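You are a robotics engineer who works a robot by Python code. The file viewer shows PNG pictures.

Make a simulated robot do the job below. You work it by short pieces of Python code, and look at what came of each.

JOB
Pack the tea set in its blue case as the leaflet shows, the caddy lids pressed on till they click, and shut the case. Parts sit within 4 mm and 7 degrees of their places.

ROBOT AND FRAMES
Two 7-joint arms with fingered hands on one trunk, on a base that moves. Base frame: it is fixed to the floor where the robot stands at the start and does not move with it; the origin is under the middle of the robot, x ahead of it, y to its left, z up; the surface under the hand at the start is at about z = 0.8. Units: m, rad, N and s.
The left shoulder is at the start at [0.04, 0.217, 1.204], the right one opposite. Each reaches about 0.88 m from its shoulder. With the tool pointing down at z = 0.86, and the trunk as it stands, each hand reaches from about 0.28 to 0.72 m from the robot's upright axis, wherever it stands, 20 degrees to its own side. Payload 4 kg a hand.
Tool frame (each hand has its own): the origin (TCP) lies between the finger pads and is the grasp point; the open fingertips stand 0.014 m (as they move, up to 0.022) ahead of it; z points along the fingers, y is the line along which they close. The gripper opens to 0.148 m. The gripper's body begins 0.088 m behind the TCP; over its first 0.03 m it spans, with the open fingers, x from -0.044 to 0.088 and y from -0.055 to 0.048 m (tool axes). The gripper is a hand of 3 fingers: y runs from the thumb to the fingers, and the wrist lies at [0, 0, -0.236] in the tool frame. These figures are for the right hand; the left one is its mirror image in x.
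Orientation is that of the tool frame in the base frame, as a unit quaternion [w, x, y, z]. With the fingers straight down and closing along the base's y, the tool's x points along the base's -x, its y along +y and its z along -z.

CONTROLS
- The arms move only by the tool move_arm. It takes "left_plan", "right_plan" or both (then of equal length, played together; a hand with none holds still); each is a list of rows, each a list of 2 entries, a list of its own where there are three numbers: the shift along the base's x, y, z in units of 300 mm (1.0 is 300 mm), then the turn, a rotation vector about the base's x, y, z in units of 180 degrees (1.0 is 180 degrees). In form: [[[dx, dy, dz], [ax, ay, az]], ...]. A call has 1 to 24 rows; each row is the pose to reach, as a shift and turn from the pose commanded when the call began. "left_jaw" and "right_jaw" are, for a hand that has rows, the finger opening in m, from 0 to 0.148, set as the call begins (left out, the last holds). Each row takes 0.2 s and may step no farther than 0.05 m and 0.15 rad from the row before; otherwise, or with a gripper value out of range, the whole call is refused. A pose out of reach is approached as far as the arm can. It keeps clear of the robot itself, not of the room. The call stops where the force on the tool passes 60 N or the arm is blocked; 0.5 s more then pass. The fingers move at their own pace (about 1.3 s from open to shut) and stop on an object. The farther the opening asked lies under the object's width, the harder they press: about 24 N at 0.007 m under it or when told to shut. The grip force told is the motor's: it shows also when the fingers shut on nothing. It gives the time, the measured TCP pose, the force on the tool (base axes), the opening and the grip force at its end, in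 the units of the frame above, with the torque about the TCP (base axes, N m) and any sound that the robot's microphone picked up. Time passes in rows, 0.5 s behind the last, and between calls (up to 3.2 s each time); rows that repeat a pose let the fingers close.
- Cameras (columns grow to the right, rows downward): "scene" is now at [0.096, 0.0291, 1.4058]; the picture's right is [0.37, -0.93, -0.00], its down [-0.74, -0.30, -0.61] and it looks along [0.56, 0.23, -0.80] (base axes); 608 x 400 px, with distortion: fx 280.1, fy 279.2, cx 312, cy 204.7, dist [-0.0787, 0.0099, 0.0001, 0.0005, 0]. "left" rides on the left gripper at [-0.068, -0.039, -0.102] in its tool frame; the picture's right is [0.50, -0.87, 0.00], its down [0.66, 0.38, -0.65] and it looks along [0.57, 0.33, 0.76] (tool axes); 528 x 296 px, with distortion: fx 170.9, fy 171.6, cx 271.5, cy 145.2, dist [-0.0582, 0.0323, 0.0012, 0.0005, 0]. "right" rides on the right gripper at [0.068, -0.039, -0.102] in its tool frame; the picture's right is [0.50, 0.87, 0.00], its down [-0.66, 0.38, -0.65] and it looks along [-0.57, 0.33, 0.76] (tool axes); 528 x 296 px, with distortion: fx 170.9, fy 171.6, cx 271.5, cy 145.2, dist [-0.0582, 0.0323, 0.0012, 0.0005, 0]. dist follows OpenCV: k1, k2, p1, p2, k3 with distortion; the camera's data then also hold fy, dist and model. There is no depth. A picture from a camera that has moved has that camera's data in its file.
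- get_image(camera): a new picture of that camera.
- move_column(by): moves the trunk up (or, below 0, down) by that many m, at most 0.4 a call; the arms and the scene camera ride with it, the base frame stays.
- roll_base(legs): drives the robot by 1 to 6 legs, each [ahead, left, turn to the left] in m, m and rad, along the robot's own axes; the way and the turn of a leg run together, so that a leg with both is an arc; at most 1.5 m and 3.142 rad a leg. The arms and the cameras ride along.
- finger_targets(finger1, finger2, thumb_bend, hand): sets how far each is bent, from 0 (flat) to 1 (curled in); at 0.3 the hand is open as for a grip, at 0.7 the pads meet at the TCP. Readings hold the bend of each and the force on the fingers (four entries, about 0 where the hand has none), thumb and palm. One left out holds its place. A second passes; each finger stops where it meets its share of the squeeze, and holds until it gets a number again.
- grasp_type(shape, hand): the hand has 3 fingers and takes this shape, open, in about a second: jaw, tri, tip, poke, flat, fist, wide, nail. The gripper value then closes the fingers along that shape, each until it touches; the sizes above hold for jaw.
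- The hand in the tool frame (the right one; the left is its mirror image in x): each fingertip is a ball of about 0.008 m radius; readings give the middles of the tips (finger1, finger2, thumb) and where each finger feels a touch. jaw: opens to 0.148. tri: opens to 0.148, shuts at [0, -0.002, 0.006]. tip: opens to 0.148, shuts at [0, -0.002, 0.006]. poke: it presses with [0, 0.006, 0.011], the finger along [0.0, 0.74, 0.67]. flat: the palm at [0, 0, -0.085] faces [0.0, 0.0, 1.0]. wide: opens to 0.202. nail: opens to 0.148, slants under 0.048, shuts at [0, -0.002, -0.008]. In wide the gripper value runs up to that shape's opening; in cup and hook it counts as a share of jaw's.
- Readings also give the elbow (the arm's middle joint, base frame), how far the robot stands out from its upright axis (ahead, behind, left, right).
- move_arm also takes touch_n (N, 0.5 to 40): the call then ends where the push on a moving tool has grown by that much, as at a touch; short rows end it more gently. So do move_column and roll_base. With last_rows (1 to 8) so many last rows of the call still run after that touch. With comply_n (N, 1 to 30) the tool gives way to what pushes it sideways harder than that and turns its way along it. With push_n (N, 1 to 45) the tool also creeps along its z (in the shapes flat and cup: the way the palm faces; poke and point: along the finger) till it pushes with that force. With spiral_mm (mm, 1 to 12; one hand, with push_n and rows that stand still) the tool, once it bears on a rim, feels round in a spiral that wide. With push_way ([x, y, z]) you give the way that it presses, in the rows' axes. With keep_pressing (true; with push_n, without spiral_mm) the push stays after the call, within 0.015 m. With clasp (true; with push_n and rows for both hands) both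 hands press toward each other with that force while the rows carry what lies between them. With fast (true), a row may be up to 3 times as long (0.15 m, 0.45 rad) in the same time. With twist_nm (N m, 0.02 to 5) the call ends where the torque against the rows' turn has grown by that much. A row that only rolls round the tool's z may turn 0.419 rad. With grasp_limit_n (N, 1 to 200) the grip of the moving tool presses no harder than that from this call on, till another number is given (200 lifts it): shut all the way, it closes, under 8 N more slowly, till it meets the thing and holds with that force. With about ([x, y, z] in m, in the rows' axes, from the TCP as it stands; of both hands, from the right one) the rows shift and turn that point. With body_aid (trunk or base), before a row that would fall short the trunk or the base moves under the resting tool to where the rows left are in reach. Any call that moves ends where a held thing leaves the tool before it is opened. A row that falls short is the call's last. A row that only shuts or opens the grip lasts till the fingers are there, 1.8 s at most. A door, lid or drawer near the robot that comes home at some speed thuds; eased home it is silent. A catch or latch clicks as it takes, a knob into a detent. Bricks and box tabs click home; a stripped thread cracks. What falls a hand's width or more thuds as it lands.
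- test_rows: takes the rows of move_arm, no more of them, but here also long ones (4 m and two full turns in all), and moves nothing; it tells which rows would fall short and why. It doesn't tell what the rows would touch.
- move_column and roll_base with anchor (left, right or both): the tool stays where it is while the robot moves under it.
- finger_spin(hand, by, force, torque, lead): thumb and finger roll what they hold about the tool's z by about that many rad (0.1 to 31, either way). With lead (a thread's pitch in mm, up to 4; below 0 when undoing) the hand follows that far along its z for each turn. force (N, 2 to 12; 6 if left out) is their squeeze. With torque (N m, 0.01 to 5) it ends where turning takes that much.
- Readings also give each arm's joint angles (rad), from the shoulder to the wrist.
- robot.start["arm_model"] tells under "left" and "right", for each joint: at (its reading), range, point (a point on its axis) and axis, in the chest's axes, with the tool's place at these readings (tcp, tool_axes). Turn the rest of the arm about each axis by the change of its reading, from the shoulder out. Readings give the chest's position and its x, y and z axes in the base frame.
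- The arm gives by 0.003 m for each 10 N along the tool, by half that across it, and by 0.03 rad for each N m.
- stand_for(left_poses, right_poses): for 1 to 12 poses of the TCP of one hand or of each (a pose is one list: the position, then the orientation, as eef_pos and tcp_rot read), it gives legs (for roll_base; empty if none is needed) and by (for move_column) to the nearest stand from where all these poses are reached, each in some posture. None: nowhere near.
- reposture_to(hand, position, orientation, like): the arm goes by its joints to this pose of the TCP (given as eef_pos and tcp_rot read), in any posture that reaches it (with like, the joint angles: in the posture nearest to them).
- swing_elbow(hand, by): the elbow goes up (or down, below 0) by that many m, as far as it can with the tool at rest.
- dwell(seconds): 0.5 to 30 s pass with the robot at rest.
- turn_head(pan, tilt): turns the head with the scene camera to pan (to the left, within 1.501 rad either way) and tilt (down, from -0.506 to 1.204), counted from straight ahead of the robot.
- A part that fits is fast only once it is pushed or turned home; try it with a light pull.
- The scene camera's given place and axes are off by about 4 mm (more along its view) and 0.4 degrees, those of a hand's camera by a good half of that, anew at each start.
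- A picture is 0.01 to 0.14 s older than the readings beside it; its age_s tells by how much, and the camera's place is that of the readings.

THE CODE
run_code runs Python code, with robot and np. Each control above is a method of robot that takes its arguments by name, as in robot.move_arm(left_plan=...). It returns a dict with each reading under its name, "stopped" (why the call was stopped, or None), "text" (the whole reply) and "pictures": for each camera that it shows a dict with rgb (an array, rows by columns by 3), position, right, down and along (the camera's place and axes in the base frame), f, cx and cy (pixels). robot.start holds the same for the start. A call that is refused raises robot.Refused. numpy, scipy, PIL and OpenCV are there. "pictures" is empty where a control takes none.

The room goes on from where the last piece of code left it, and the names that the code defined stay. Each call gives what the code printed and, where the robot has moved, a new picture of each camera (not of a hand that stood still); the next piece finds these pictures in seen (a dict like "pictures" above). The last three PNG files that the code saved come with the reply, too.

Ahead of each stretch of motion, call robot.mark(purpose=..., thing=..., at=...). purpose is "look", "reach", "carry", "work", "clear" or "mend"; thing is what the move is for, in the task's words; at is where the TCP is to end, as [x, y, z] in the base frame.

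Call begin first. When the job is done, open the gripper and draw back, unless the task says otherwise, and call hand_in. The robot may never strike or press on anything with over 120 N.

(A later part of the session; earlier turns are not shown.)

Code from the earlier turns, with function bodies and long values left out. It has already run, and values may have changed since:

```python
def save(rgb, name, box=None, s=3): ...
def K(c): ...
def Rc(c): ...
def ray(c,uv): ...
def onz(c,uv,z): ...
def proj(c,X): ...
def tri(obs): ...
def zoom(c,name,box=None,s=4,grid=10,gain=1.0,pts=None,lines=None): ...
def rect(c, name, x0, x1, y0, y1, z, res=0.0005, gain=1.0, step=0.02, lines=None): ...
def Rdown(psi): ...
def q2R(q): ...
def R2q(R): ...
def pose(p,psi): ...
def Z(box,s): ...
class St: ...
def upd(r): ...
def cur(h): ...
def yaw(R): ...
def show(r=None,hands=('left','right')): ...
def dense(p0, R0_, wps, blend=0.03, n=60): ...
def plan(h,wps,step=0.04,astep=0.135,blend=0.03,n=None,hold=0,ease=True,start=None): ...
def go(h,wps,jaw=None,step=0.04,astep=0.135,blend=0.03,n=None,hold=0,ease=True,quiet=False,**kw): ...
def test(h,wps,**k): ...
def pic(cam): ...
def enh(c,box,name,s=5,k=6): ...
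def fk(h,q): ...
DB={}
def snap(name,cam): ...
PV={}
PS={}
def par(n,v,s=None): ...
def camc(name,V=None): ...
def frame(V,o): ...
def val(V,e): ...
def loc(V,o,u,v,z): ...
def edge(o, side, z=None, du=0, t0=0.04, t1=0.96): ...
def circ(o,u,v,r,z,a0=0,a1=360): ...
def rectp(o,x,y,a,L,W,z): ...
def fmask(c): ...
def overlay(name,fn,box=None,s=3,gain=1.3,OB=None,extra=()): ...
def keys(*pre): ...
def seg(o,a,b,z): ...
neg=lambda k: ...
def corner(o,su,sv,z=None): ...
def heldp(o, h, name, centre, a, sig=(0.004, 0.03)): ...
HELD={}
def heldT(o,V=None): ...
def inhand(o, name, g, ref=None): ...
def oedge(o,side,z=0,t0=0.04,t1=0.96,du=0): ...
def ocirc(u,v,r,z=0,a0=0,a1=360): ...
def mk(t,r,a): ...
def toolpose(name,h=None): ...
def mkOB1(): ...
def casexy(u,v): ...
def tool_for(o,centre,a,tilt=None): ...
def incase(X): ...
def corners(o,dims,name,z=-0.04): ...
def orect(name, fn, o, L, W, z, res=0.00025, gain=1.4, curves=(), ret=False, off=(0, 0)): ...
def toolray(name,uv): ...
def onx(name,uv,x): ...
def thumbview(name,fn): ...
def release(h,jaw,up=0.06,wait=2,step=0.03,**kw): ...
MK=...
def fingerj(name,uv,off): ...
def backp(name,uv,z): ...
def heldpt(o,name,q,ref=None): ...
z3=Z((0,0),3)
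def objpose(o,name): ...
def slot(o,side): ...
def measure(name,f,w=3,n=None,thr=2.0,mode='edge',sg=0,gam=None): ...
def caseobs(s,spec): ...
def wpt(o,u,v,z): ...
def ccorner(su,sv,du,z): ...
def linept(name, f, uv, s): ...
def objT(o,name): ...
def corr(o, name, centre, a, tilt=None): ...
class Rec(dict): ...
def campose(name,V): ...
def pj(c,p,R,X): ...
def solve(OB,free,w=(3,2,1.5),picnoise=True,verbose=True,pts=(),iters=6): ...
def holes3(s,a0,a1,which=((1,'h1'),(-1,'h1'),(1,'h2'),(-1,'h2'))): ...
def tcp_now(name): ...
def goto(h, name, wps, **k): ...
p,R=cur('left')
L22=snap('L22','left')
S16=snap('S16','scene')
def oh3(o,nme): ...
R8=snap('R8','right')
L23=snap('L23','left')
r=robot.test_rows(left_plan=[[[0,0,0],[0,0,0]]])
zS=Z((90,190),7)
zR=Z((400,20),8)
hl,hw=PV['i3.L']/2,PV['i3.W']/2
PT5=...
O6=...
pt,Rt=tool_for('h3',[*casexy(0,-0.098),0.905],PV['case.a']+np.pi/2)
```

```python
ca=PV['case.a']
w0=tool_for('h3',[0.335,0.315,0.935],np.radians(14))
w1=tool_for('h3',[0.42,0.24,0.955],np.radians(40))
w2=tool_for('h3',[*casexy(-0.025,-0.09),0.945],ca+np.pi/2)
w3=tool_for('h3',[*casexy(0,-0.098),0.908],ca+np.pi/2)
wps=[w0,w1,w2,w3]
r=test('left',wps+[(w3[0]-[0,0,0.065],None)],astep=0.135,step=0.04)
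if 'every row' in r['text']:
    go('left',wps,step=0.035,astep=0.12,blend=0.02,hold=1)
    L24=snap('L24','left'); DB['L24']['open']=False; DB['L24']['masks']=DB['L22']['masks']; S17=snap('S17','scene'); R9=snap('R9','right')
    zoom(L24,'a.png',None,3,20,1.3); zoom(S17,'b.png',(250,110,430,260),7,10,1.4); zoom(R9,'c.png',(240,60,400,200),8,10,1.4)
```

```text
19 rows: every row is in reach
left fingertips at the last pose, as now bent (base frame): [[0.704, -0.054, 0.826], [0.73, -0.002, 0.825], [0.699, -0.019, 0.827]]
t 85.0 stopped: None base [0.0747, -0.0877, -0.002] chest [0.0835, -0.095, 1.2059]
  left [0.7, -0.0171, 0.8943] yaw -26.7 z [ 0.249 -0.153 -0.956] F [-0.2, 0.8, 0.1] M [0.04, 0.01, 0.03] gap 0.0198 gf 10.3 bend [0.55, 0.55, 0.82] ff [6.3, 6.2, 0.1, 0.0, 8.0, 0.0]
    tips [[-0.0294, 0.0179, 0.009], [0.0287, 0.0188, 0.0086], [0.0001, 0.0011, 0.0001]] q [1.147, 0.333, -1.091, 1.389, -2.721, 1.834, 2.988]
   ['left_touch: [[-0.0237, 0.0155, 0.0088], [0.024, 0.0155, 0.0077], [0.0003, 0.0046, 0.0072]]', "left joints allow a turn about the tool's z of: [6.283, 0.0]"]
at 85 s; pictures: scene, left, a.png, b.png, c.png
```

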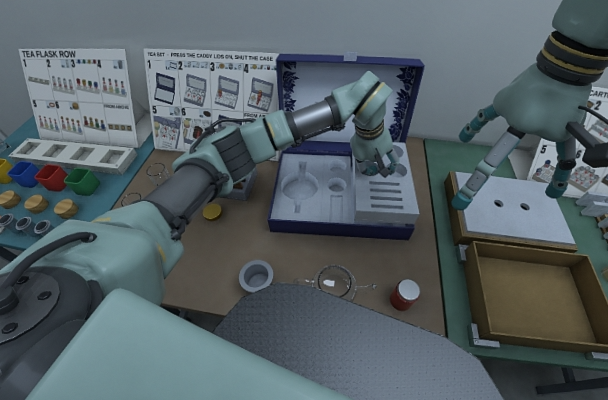

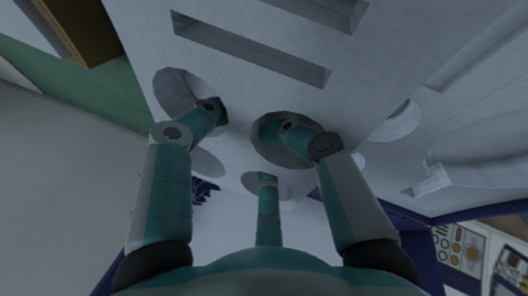

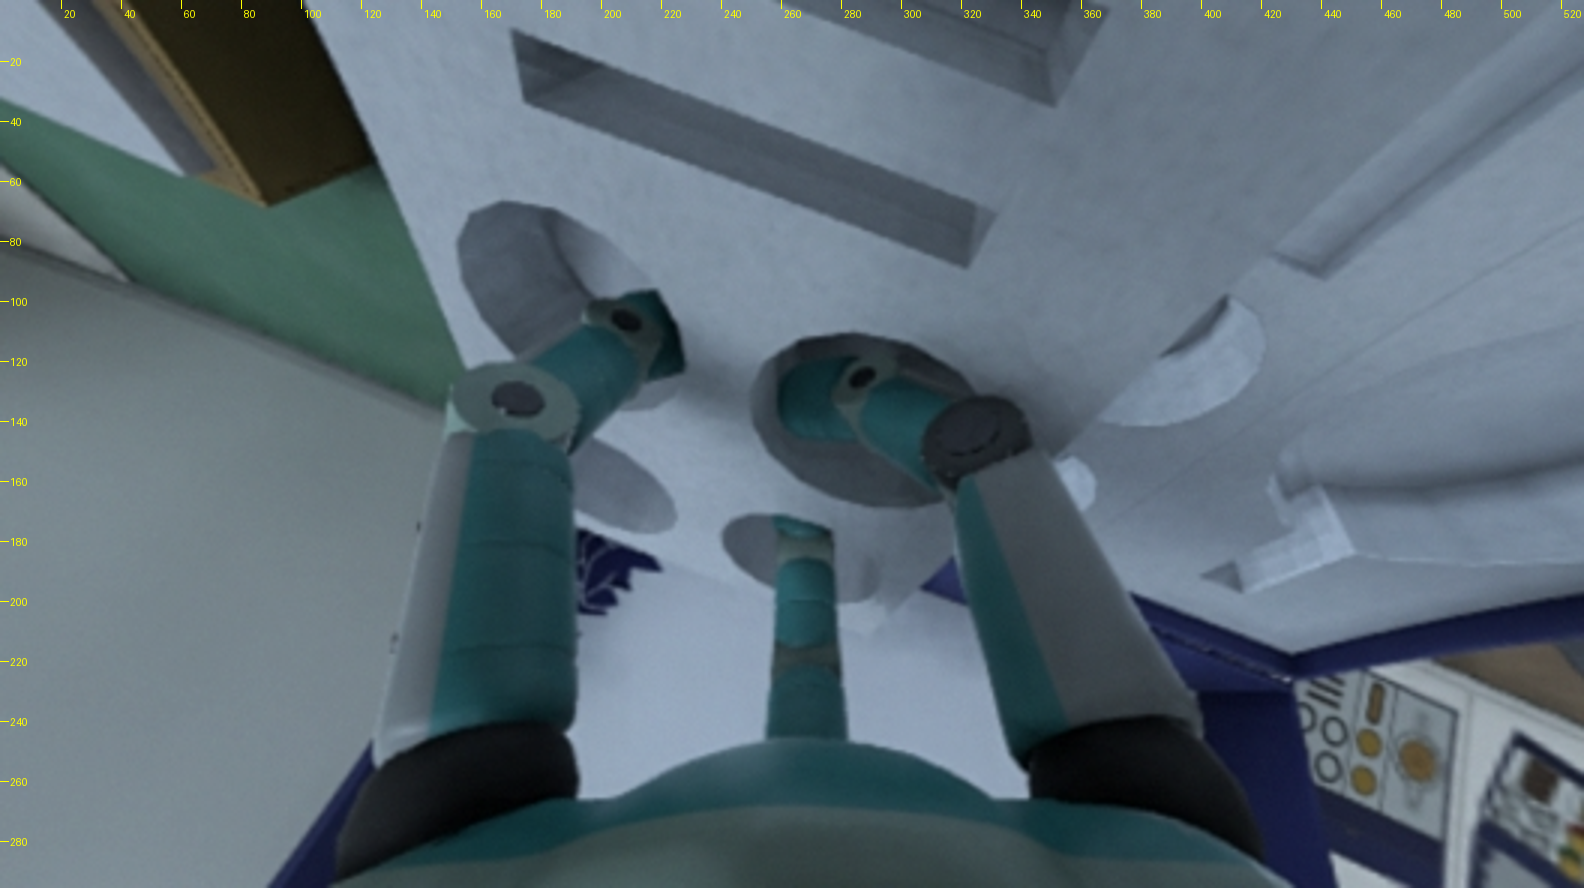

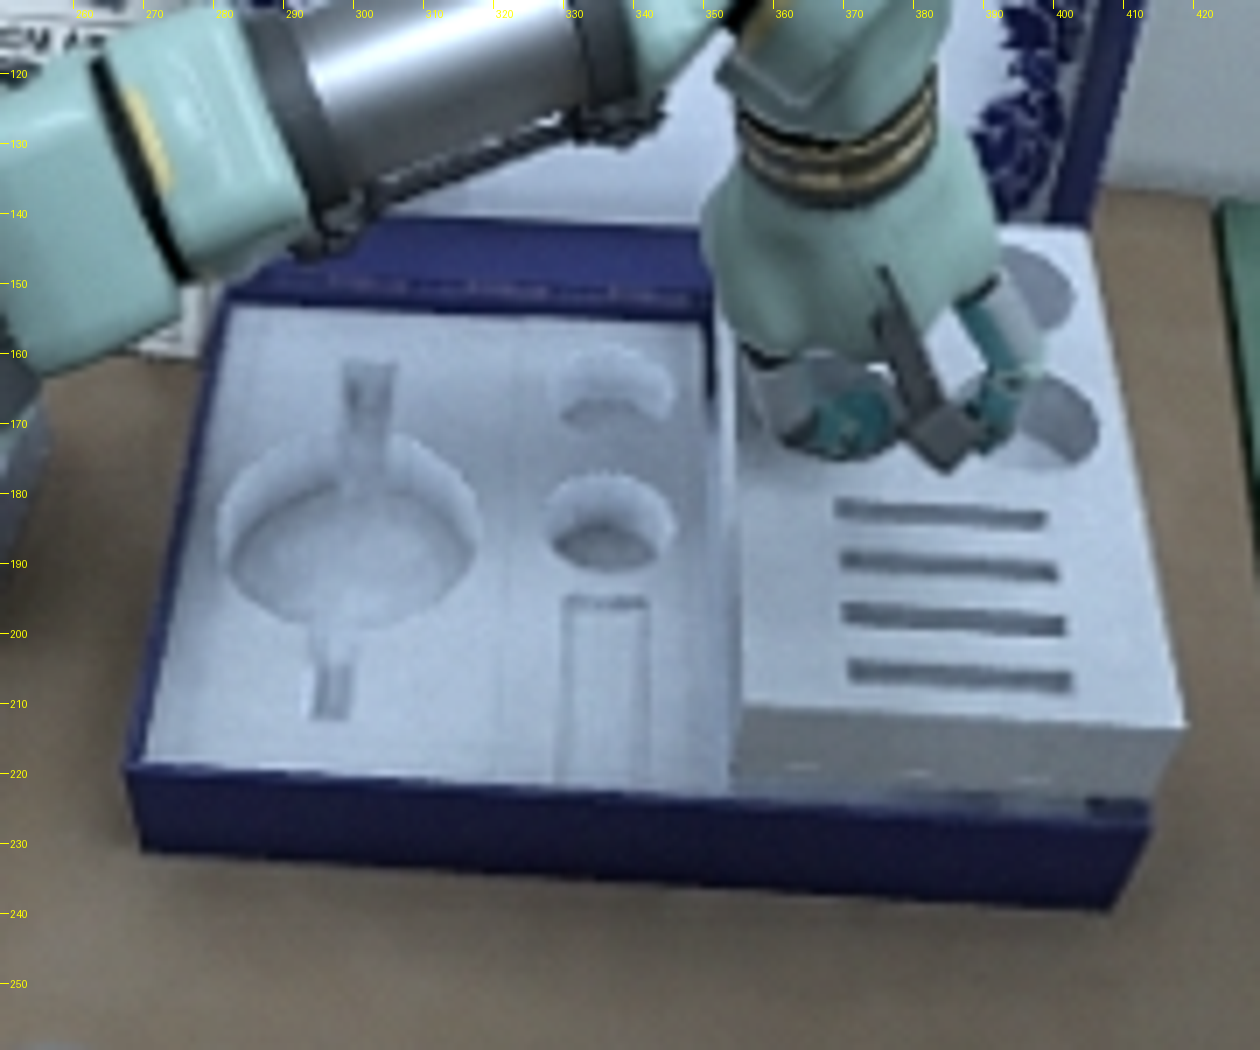

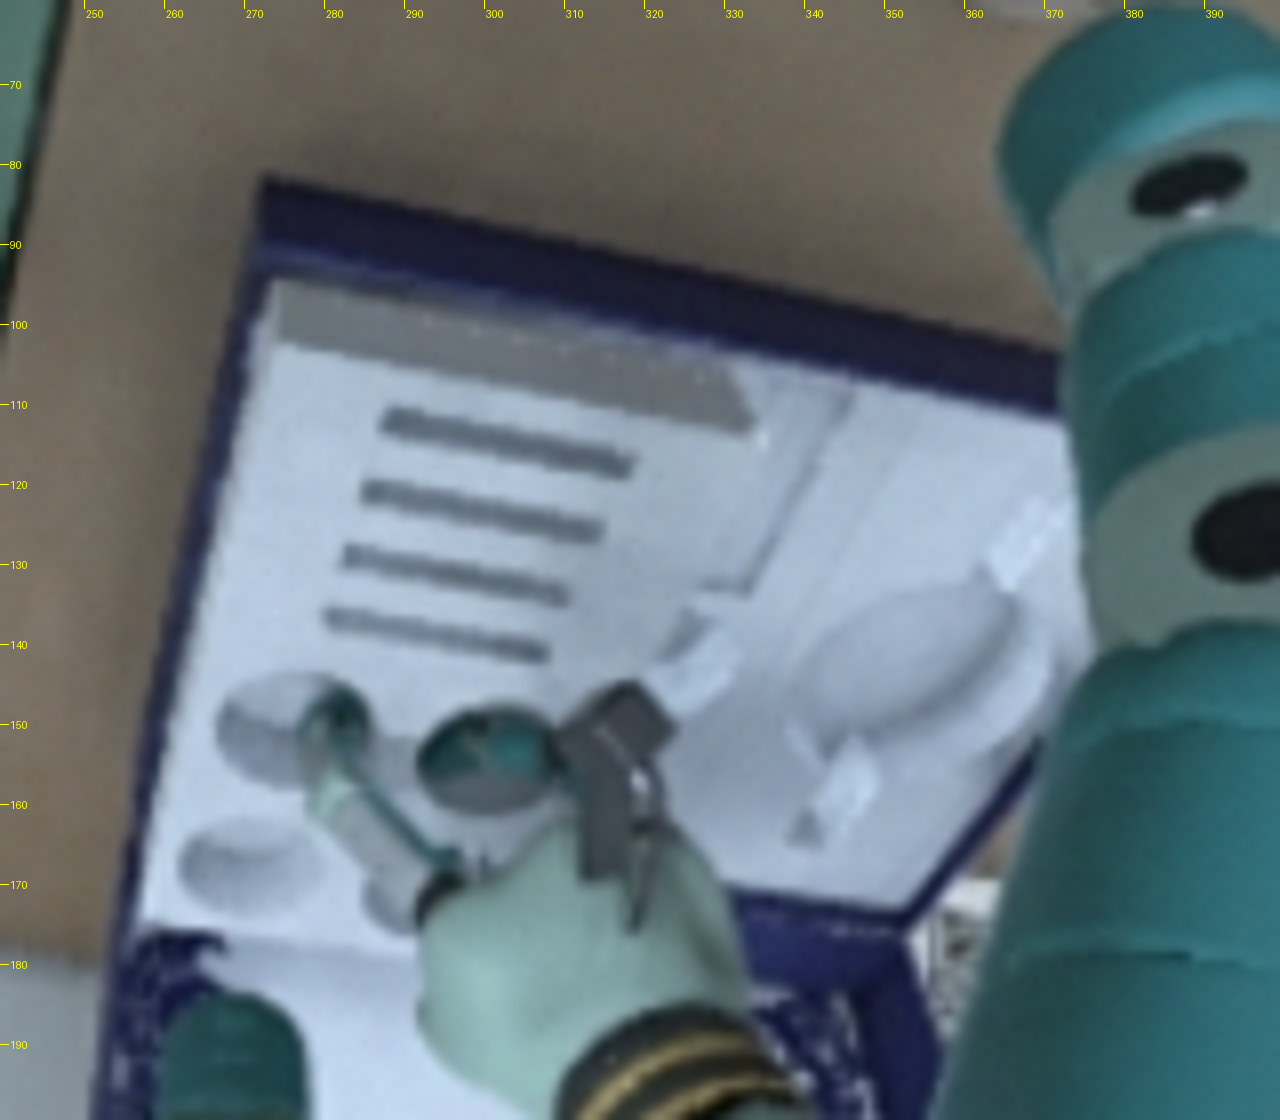

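```python
for k in('x','y','a'): PS['case.'+k]=(PV['case.'+k],0.003 if k!='a' else 0.01)
ca=np.degrees(PV['case.a'])
xy=casexy(0,0.0125); par('j1.x',xy[0],0.003);par('j1.y',xy[1],0.003);par('j1.a',np.radians(ca+90),0.01)
xy=casexy(0,0.1105); rectp('j2',xy[0],xy[1],ca+90,0.1212,0.2372,0.8448)
for k,s in(('x',.003),('y',.003),('a',.01),('L',.0002),('W',.0004),('z',.001)): PS['j2.'+k]=(PV['j2.'+k],s)
par('i3.sl',0.037,0.002);par('i3.sw',0.005,0.001);par('i3.s0',0.0345,0.002);par('i3.sp',0.0225,0.001)
def oslot(k,side):
    def g(V,t):
        vc=V['i3.s0']+k*V['i3.sp'];t=0.08+0.84*t;s=1 if side[1]=='+' else -1
        return np.c_[(2*t-1)*V['i3.sl'],np.full(len(t),vc+s*V['i3.sw']),0*t] if side[0]=='v' else np.c_[np.full(len(t),s*V['i3.sl']),vc+(2*t-1)*V['i3.sw'],0*t]
    return g
HELD['h3b']=HELD['h3']
for i in range(3): par(f'h3b.p{i}',PV[f'h3.p{i}'],0.0015); par(f'h3b.r{i}',PV[f'h3.r{i}'],0.015)
O7=oh3('h3b','L24')+[('L24',inhand('h3b','L24',oslot(0,s))) for s in('v+','v-','u+','u-')]+[('L24',inhand('h3b','L24',oslot(1,'v-')))]
O7+=[('S17',inhand('h3b','S17',g,'L24')) for g in[oedge('i3','u-'),oedge('i3','v+'),oedge('i3','v-',t1=0.2)]+[oslot(k,s) for k in range(4) for s in('v+','v-')]]
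O7+=[('R9',inhand('h3b','R9',g,'L24')) for g in[oedge('i3','v+'),ocirc(neg('i3.hu'),'i3.h2','i3.hr',0,100,260)]+[oslot(k,s) for k in range(4) for s in('v+','v-')]]
R8=DB['R8']
C2=[]
for s in('S15','S16'): C2+=caseobs(s,[('f','u+',.04,.38),('f','v-',.35,.96),('i','u-',.05,.95),('b','u-',.04,.96),('o','v-',.04,.96),('o','v+',.04,.96)])+[(s,edge('j2','v-')),(s,edge('j2','u+',t1=0.9)),(s,edge('j1','v-'))]
C2+=caseobs('S17',[('i','u-',.45,.95),('b','u-',.04,.96),('o','v+',.04,.85)])+[('S17',edge('j2','v-')),('S17',edge('j2','u+',t1=0.9)),('S17',edge('j1','v-')),('S17',edge('j1','u-',t0=0.01,t1=0.15))]
C2+=caseobs('R8',[('f','u+',.04,.35),('i','u-',.1,.75),('b','u-',.04,.75)])+[('R8',edge('j1','v-')),('R8',edge('j2','v-'))]+caseobs('R9',[('i','u-',.45,.75),('b','u-',.04,.75)])+[('R9',edge('j2','v-'))]
C2+=[('L24',edge('j2','v-',t0=0.3)),('L24',edge('j2','u+',t1=0.5))]
C2+=caseobs('L19',[('f','v-',.04,.9),('f','u+',.04,.35),('o','v-',.04,.6)])+[('L19',edge('j2','v-',t1=0.6)),('L19',edge('j1','v-',t0=0.6))]
DB['L19']['masks']=[MK['r40']];DB['L19'].pop('_m',None)
solve(O7+C2,['case.x','case.y','case.a','j1.x','j1.y','j1.a','j2.x','j2.y','j2.a','j2.z','i3.sl','i3.sw','i3.s0','i3.sp']+keys('h3b'),w=(2.5,2,1.5))
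print(incase(corners('h3b','i3','L24'))*1000,'inner half',(PV['case.L']/2-PV['case.t'])*1000,(PV['case.W']/2-PV['case.t'])*1000)
for o in('j1','j2'): print(o,incase(loc(PV,o,np.array([1,1,-1,-1])*PV[o+'.L']/2,np.array([1,-1,1,-1])*PV[o+'.W']/2,PV[o+'.z']))*1000)
print({k:round(PV[k]*1000,2) for k in keys('L24','L19','S17')})
overlay('L24','a.png',None,3,1.5); overlay('S17','b.png',(250,110,430,260),7,1.4); overlay('L19','c.png',None,3,1.5,extra=[edge('j1','u-'),edge('j1','u+'),circ('j1',0,'i1.h1','i1.hr','j1.z')])
```

```text
median |res| px: {'L19': 0.06, 'L24': 0.08, 'R8': 0.08, 'R9': 0.07, 'S15': 0.19, 'S16': 0.18, 'S17': 0.1} lost [] pts []
case.x=651.3(0.4)  case.y=46.8(0.4)  case.a=17.58(0.06)  j1.x=649.2(0.5)  j1.y=56.0(0.8)  j1.a=107.71(0.35)  j2.x=616.4(0.5)  j2.y=153.0(0.5)  j2.a=107.74(0.13)  j2.z=844.8(0.3)  i3.sl=36.5(0.0)  i3.sw=4.8(0.0)  i3.s0=34.2(0.1)  i3.sp=23.0(0.0)  h3b.p0=-32.4(0.1)  h3b.r0=11.01(0.04)  h3b.p1=-1.2(0.1)  h3b.r1=-13.04(0.05)  h3b.p2=-13.7(0.0)  h3b.r2=-0.46(0.03)
[[-119.8633  -26.6517  866.7203]
 [ 118.0881  -25.7297  867.2419]
 [-119.3228 -166.0072  866.0437]
 [ 118.6286 -165.0852  866.5653]] inner half 120.40500154753535 170.94704334785683
j1 [[-117.7151   46.6328  844.8422]
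 [ 119.0014   47.1583  844.8422]
 [-117.5488  -28.2843  844.8422]
 [ 119.1678  -27.7588  844.8422]]
j2 [[-119.9714  172.112   844.8199]
 [ 117.2276  172.7939  844.8199]
 [-119.623    50.9125  844.8199]
 [ 117.576    51.5944  844.8199]]
{'L19.t0': -0.5, 'L19.r0': 1.16, 'L19.t1': -1.47, 'L19.r1': -0.48, 'L19.t2': 1.66, 'L19.r2': 0.28, 'L24.t0': 0.1, 'L24.r0': -1.91, 'L24.t1': -0.18, 'L24.r1': -1.31, 'L24.t2': -0.01, 'L24.r2': 0.52, 'S17.t0': 0.44, 'S17.r0': -0.06, 'S17.t1': 0.81, 'S17.r1': -1.35, 'S17.t2': 0.84, 'S17.r2': -1.71}
at 85 s; pictures: a.png, b.png, c.png
```

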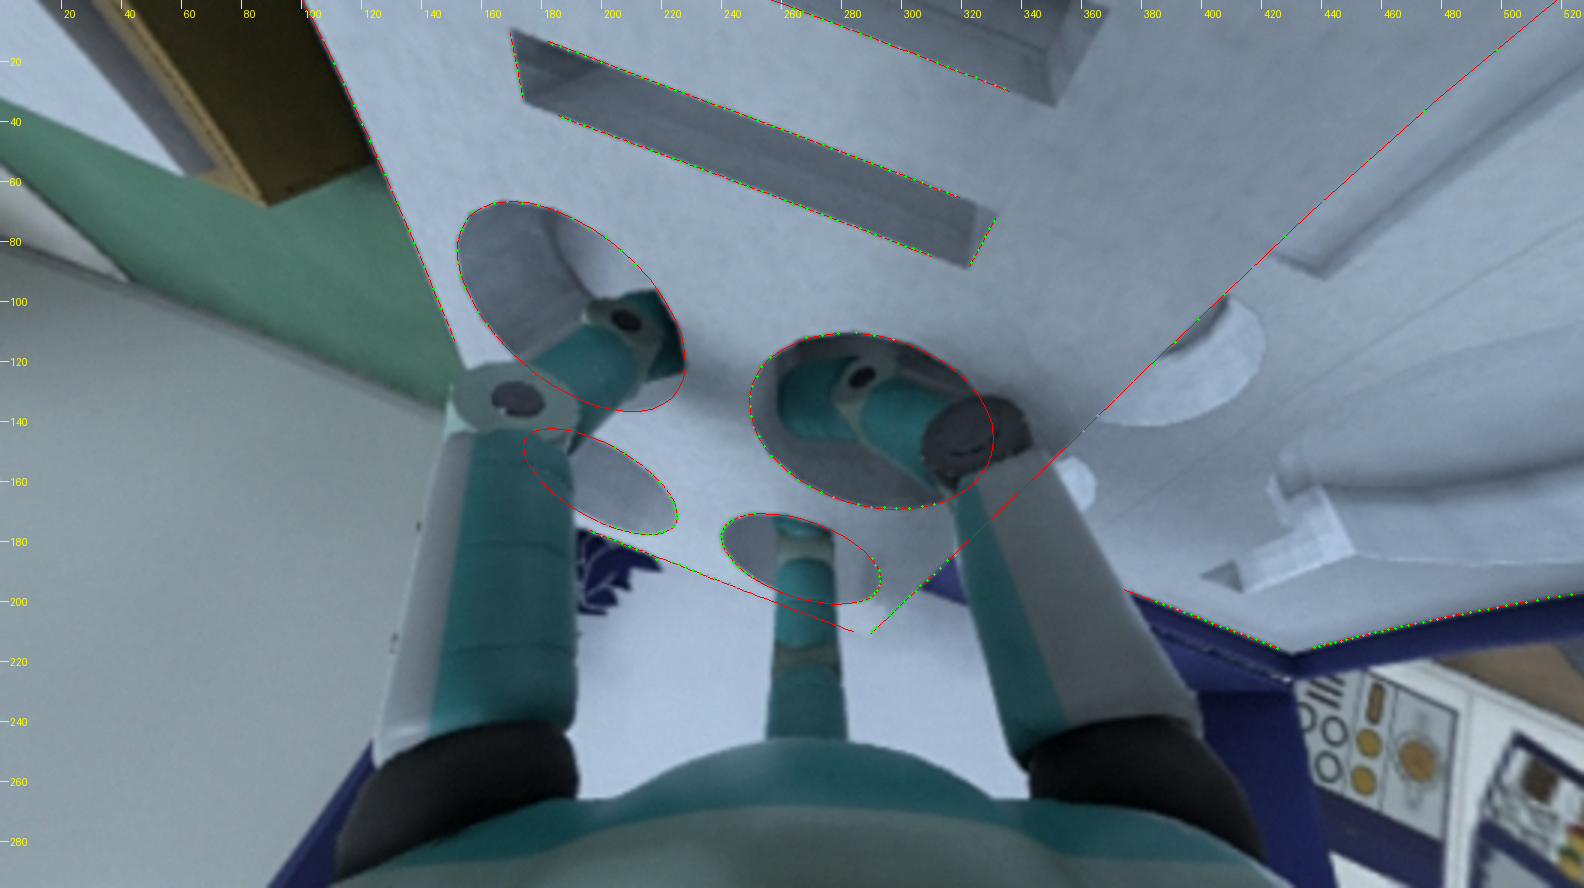

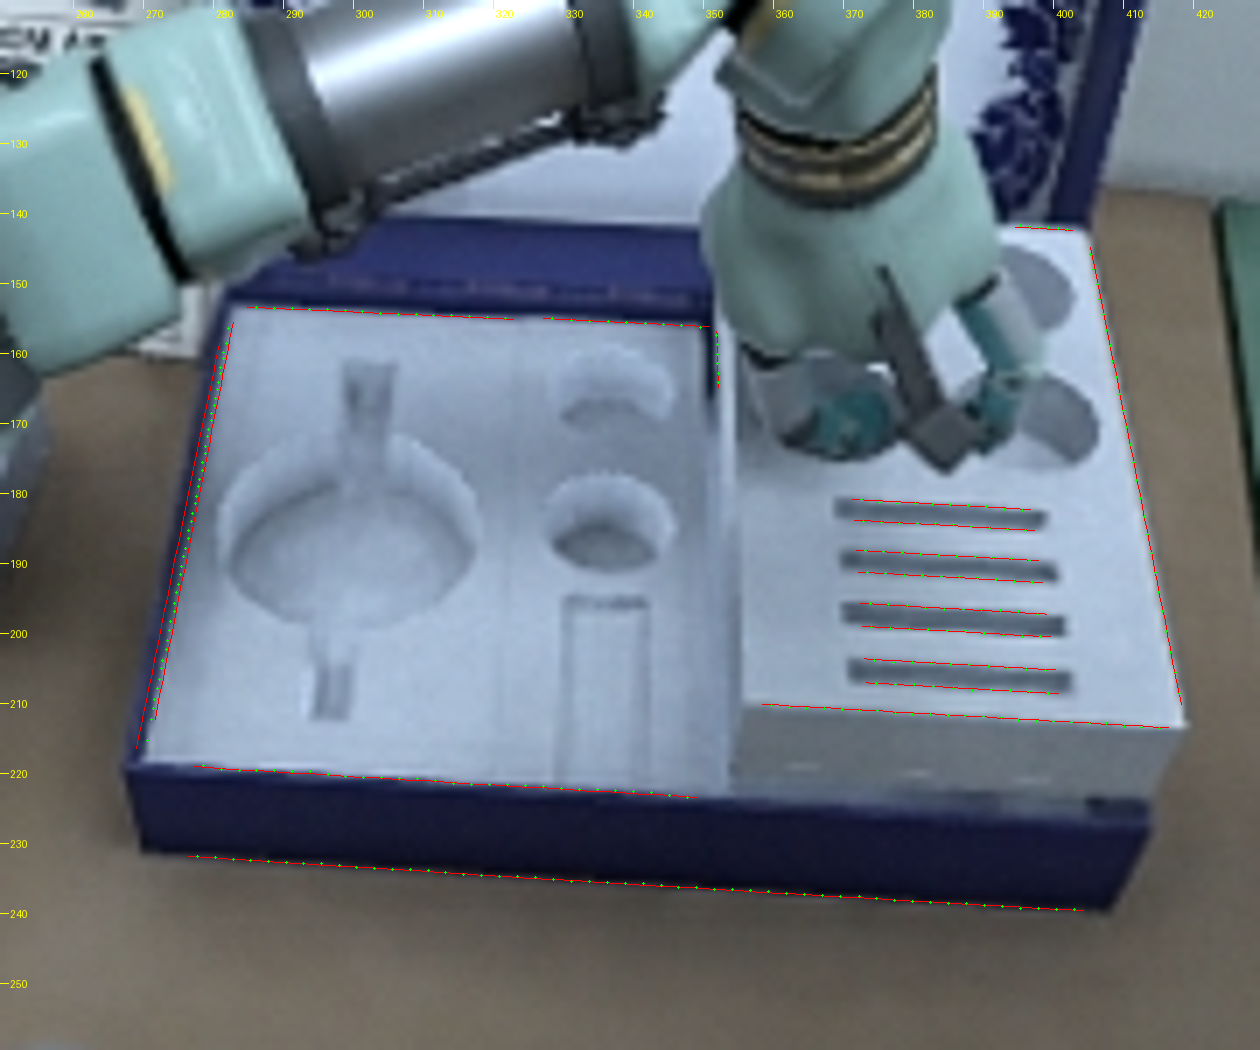

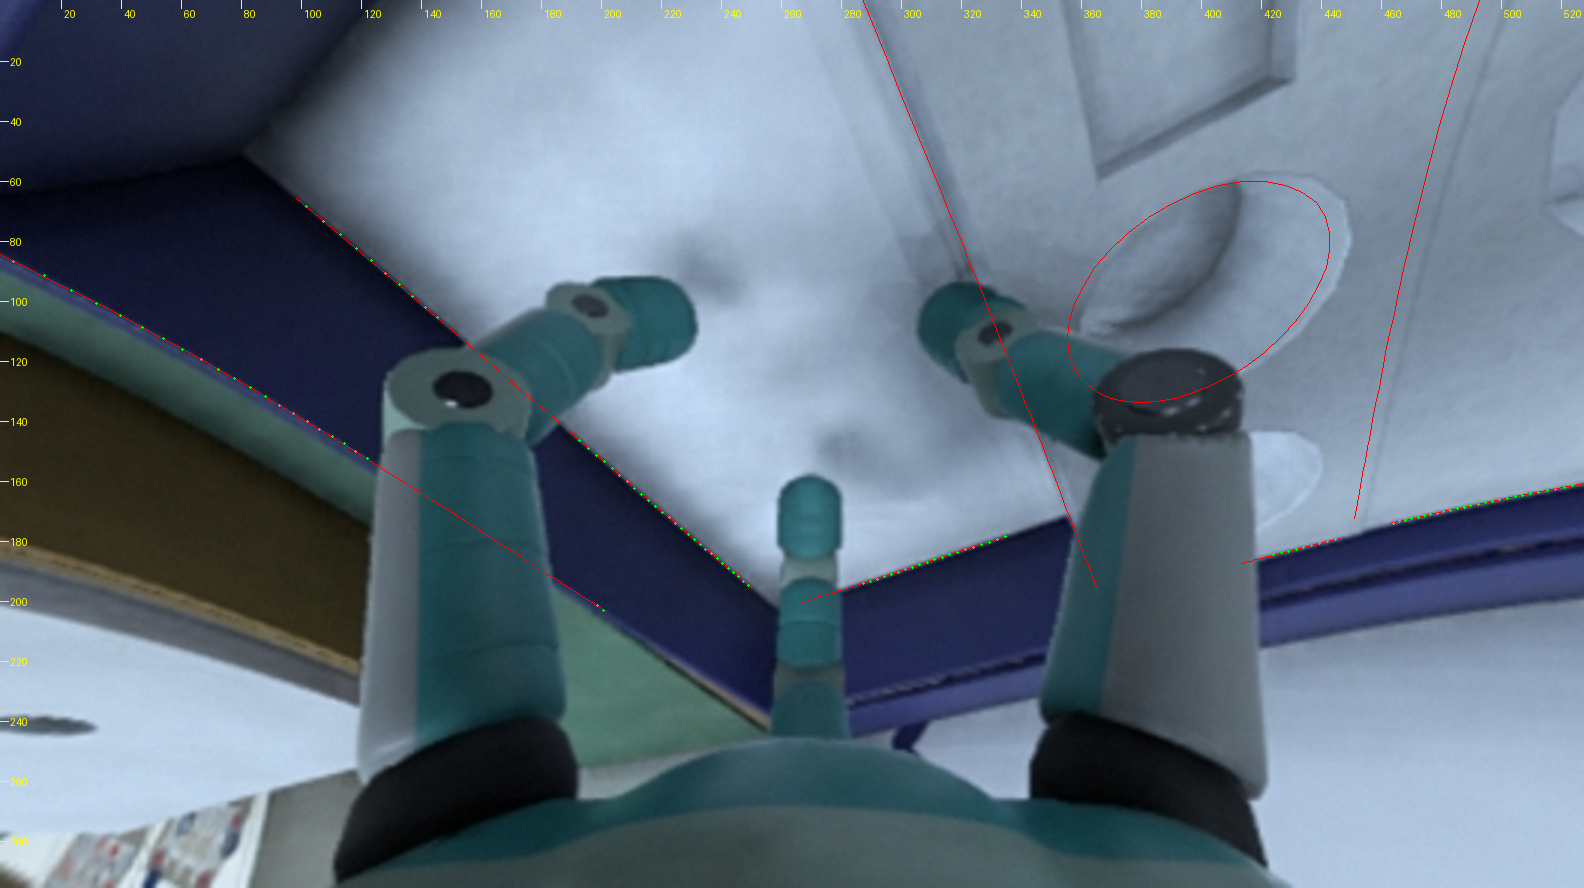

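```python
xy=casexy(0,0.0135);PV['j1.x'],PV['j1.y']=xy;PV['case.x'],PV['case.y']=0.6495,0.0488
for k in keys('L19','L24','S15','S16','S17','R8','R9'): PV[k]=0.
C2=[]
for s in('S15','S16'): C2+=caseobs(s,[('f','u+',.04,.38),('f','v-',.35,.96),('i','u-',.05,.95),('b','u-',.04,.96),('o','v-',.04,.96)])+[(s,edge('j2','v-')),(s,edge('j2','u+',t1=0.9)),(s,edge('j1','v-')),(s,edge('j1','u-',t0=0.01,t1=0.15))]
C2+=caseobs('S17',[('i','u-',.45,.95),('b','u-',.04,.96)])+[('S17',edge('j2','v-')),('S17',edge('j2','u+',t1=0.9)),('S17',edge('j1','v-'))]
C2+=caseobs('R8',[('f','u+',.04,.35),('i','u-',.1,.75),('b','u-',.04,.75),('i','v-',.1,.85)])+[('R8',edge('j1','v-')),('R8',edge('j2','v-'))]+caseobs('R9',[('i','u-',.45,.75),('b','u-',.04,.75),('o','v-',.1,.85)])+[('R9',edge('j2','v-'))]
C2+=[('L24',edge('j2','v-',t0=0.3)),('L24',edge('j2','u+',t1=0.5)),('L24',circ('j1',0,'i1.h1','i1.hr','j1.z',-120,30))]
C2+=caseobs('L19',[('f','v-',.04,.9),('f','u+',.04,.35),('o','v-',.04,.6)])+[('L19',edge('j2','v-',t1=0.6)),('L19',edge('j1','v-',t0=0.6)),('L19',circ('j1',0,'i1.h1','i1.hr','j1.z',-60,130)),('L19',edge('j1','u+'),dict(mode='dark',thr=1))]
solve(O7+C2,['case.x','case.y','case.a','j1.x','j1.y','j1.a','j2.x','j2.y','j2.a','j2.z']+keys('h3b'),w=(2,1.5,1.5))
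print(incase(corners('h3b','i3','L24'))*1000,'inner half',(PV['case.L']/2-PV['case.t'])*1000,(PV['case.W']/2-PV['case.t'])*1000)
for o in('j1','j2'): print(o,incase(loc(PV,o,np.array([1,1,-1,-1])*PV[o+'.L']/2,np.array([1,-1,1,-1])*PV[o+'.W']/2,PV[o+'.z']))*1000)
print({k:round(PV[k]*1000,2) for k in keys('L24','L19','S17')})
overlay('S16','b.png',(250,110,430,260),7,1.4); overlay('L19','c.png',None,3,1.5,extra=[edge('j1','u-')]); overlay('R9','a.png',(240,60,400,200),8,1.4)
```

```text
median |res| px: {'L19': 0.12, 'L24': 0.09, 'R8': 0.05, 'R9': 0.08, 'S15': 0.08, 'S16': 0.08, 'S17': 0.08} lost [] pts []
case.x=649.9(0.3)  case.y=49.6(0.4)  case.a=17.50(0.05)  j1.x=647.0(0.4)  j1.y=60.6(0.4)  j1.a=107.64(0.09)  j2.x=615.5(0.5)  j2.y=153.2(0.5)  j2.a=107.72(0.12)  j2.z=844.8(0.3)  h3b.p0=-32.4(0.0)  h3b.r0=11.02(0.03)  h3b.p1=-1.2(0.0)  h3b.r1=-13.04(0.05)  h3b.p2=-13.7(0.0)  h3b.r2=-0.46(0.03)
[[-120.2514  -30.0831  867.0728]
 [ 117.6985  -28.748   867.3013]
 [-119.4697 -169.4371  866.3083]
 [ 118.4803 -168.1019  866.5368]] inner half 120.40500154753535 170.94704334785683
j1 [[-117.9662   48.5611  844.8422]
 [ 118.7503   49.1371  844.8422]
 [-117.7838  -26.356   844.8422]
 [ 118.9326  -25.7799  844.8422]]
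j2 [[-120.5264  169.2839  844.828 ]
 [ 116.6719  170.184   844.828 ]
 [-120.0665   48.0848  844.828 ]
 [ 117.1318   48.9849  844.828 ]]
{'L19.t0': -1.67, 'L19.r0': 0.6, 'L19.t1': 0.48, 'L19.r1': 1.35, 'L19.t2': 1.16, 'L19.r2': 0.55, 'L24.t0': -0.57, 'L24.r0': -1.15, 'L24.t1': -0.54, 'L24.r1': -0.26, 'L24.t2': 0.24, 'L24.r2': 0.64, 'S17.t0': 0.61, 'S17.r0': -0.37, 'S17.t1': 0.6, 'S17.r1': -1.04, 'S17.t2': 0.34, 'S17.r2': -1.52}
at 85 s; pictures: b.png, c.png, a.png
```

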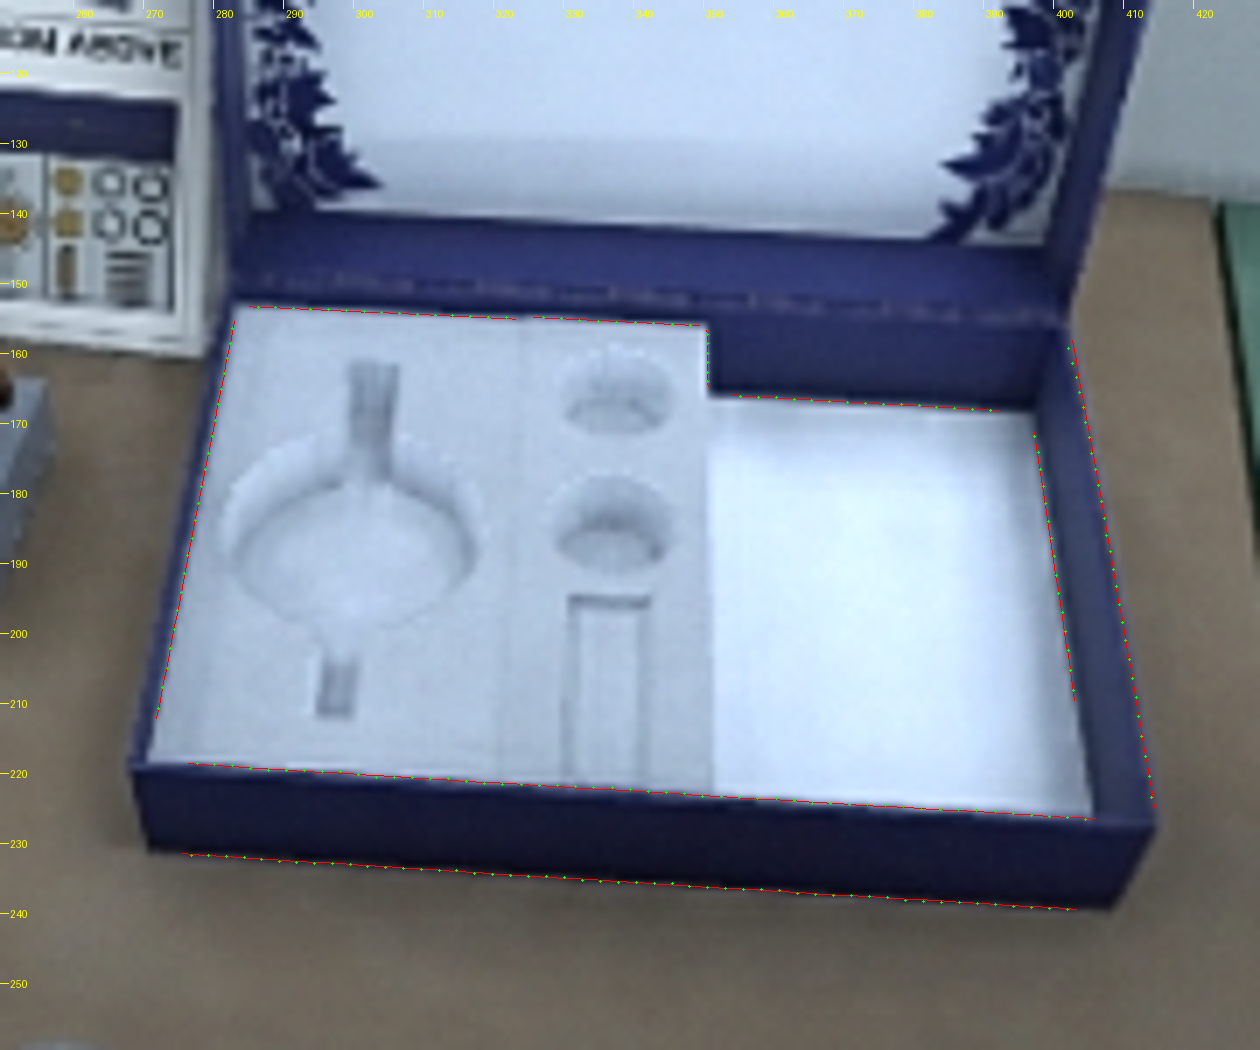

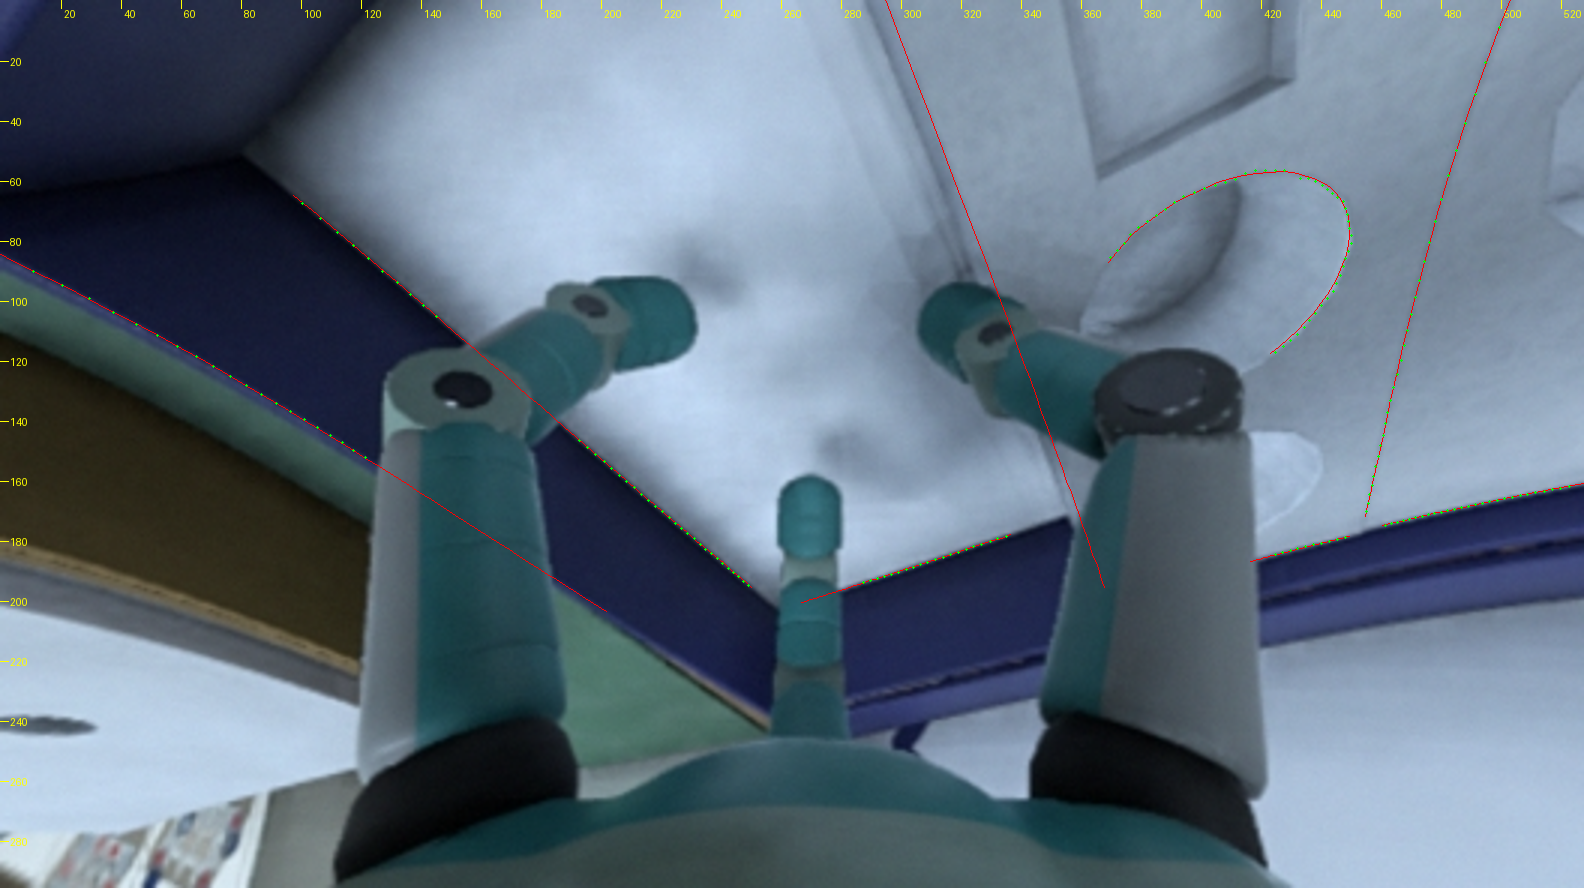

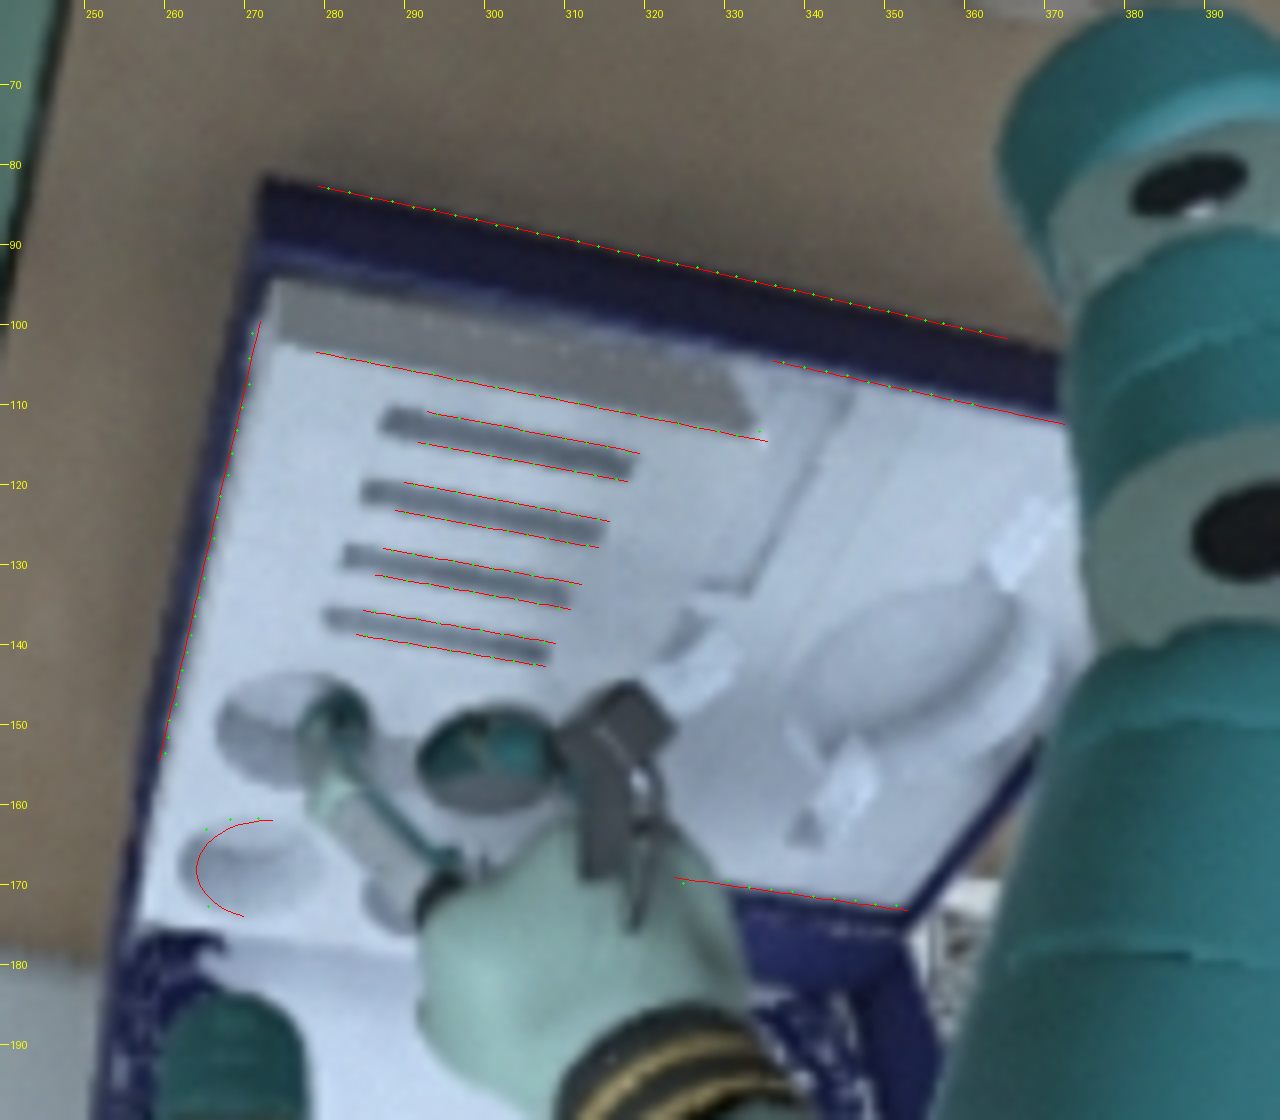

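```python
pt,Rt=corr('h3b','L24',[*casexy(0,-0.0985),0.901],PV['case.a']+np.pi/2+np.radians(0.1))
print(pt-cur('left')[0],(Rt*cur('left')[1].inv()).as_rotvec(degrees=True))
r=go('left',[(pt,Rt),(pt-[0,0,0.062],None)],step=0.006,astep=0.015,blend=0.002,touch_n=3.0,ease=False)
L25=snap('L25','left'); DB['L25']['open']=False; DB['L25']['masks']=DB['L22']['masks']; S18=snap('S18','scene'); R10=snap('R10','right')
print(toolpose('L25')[0], pt)
zoom(S18,'b.png',(250,110,430,260),7,10,1.4); zoom(L25,'a.png',None,3,20,1.3)
```

```text
[ 0.0007  0.0009 -0.0059] [-0.3163 -0.0433 -0.2215]
t 88.4 stopped: stopped in row 12 (left hand): the force on the tool changed by as much as was asked; the commanded pose now lies on the row's line, as far along as the tool got base [0.0748, -0.0877, -0.003] chest [0.0826, -0.0943, 1.2046]
  left [0.7016, -0.0192, 0.8322] yaw -27.1 z [ 0.253 -0.161 -0.954] F [3.6, -1.8, 2.2] M [0.04, 0.03, -0.02] gap 0.0208 gf 6.1 bend [0.56, 0.56, 0.74] ff [4.5, 5.0, 0.0, 0.0, 2.2, 0.1]
    tips [[-0.0288, 0.0162, 0.0093], [0.0288, 0.0147, 0.0088], [0.0002, -0.0051, 0.0031]] q [1.038, 0.309, -1.073, 1.311, -2.744, 1.698, 2.979]
   ['left_touch: [[-0.0227, 0.0141, 0.0081], [0.0238, 0.013, 0.008], [0.0005, -0.043, -0.0271]]', "left joints allow a turn about the tool's z of: [6.283, 0.0]", "stopped in row 12 (left hand): the force on the tool changed by as much as was asked; the commanded pose now lies on the row's line, as far along as the tool got"]
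[ 0.7011 -0.0179  0.8314] [ 0.7007 -0.0162  0.8884]
at 88 s; pictures: scene, left, b.png, a.png
```

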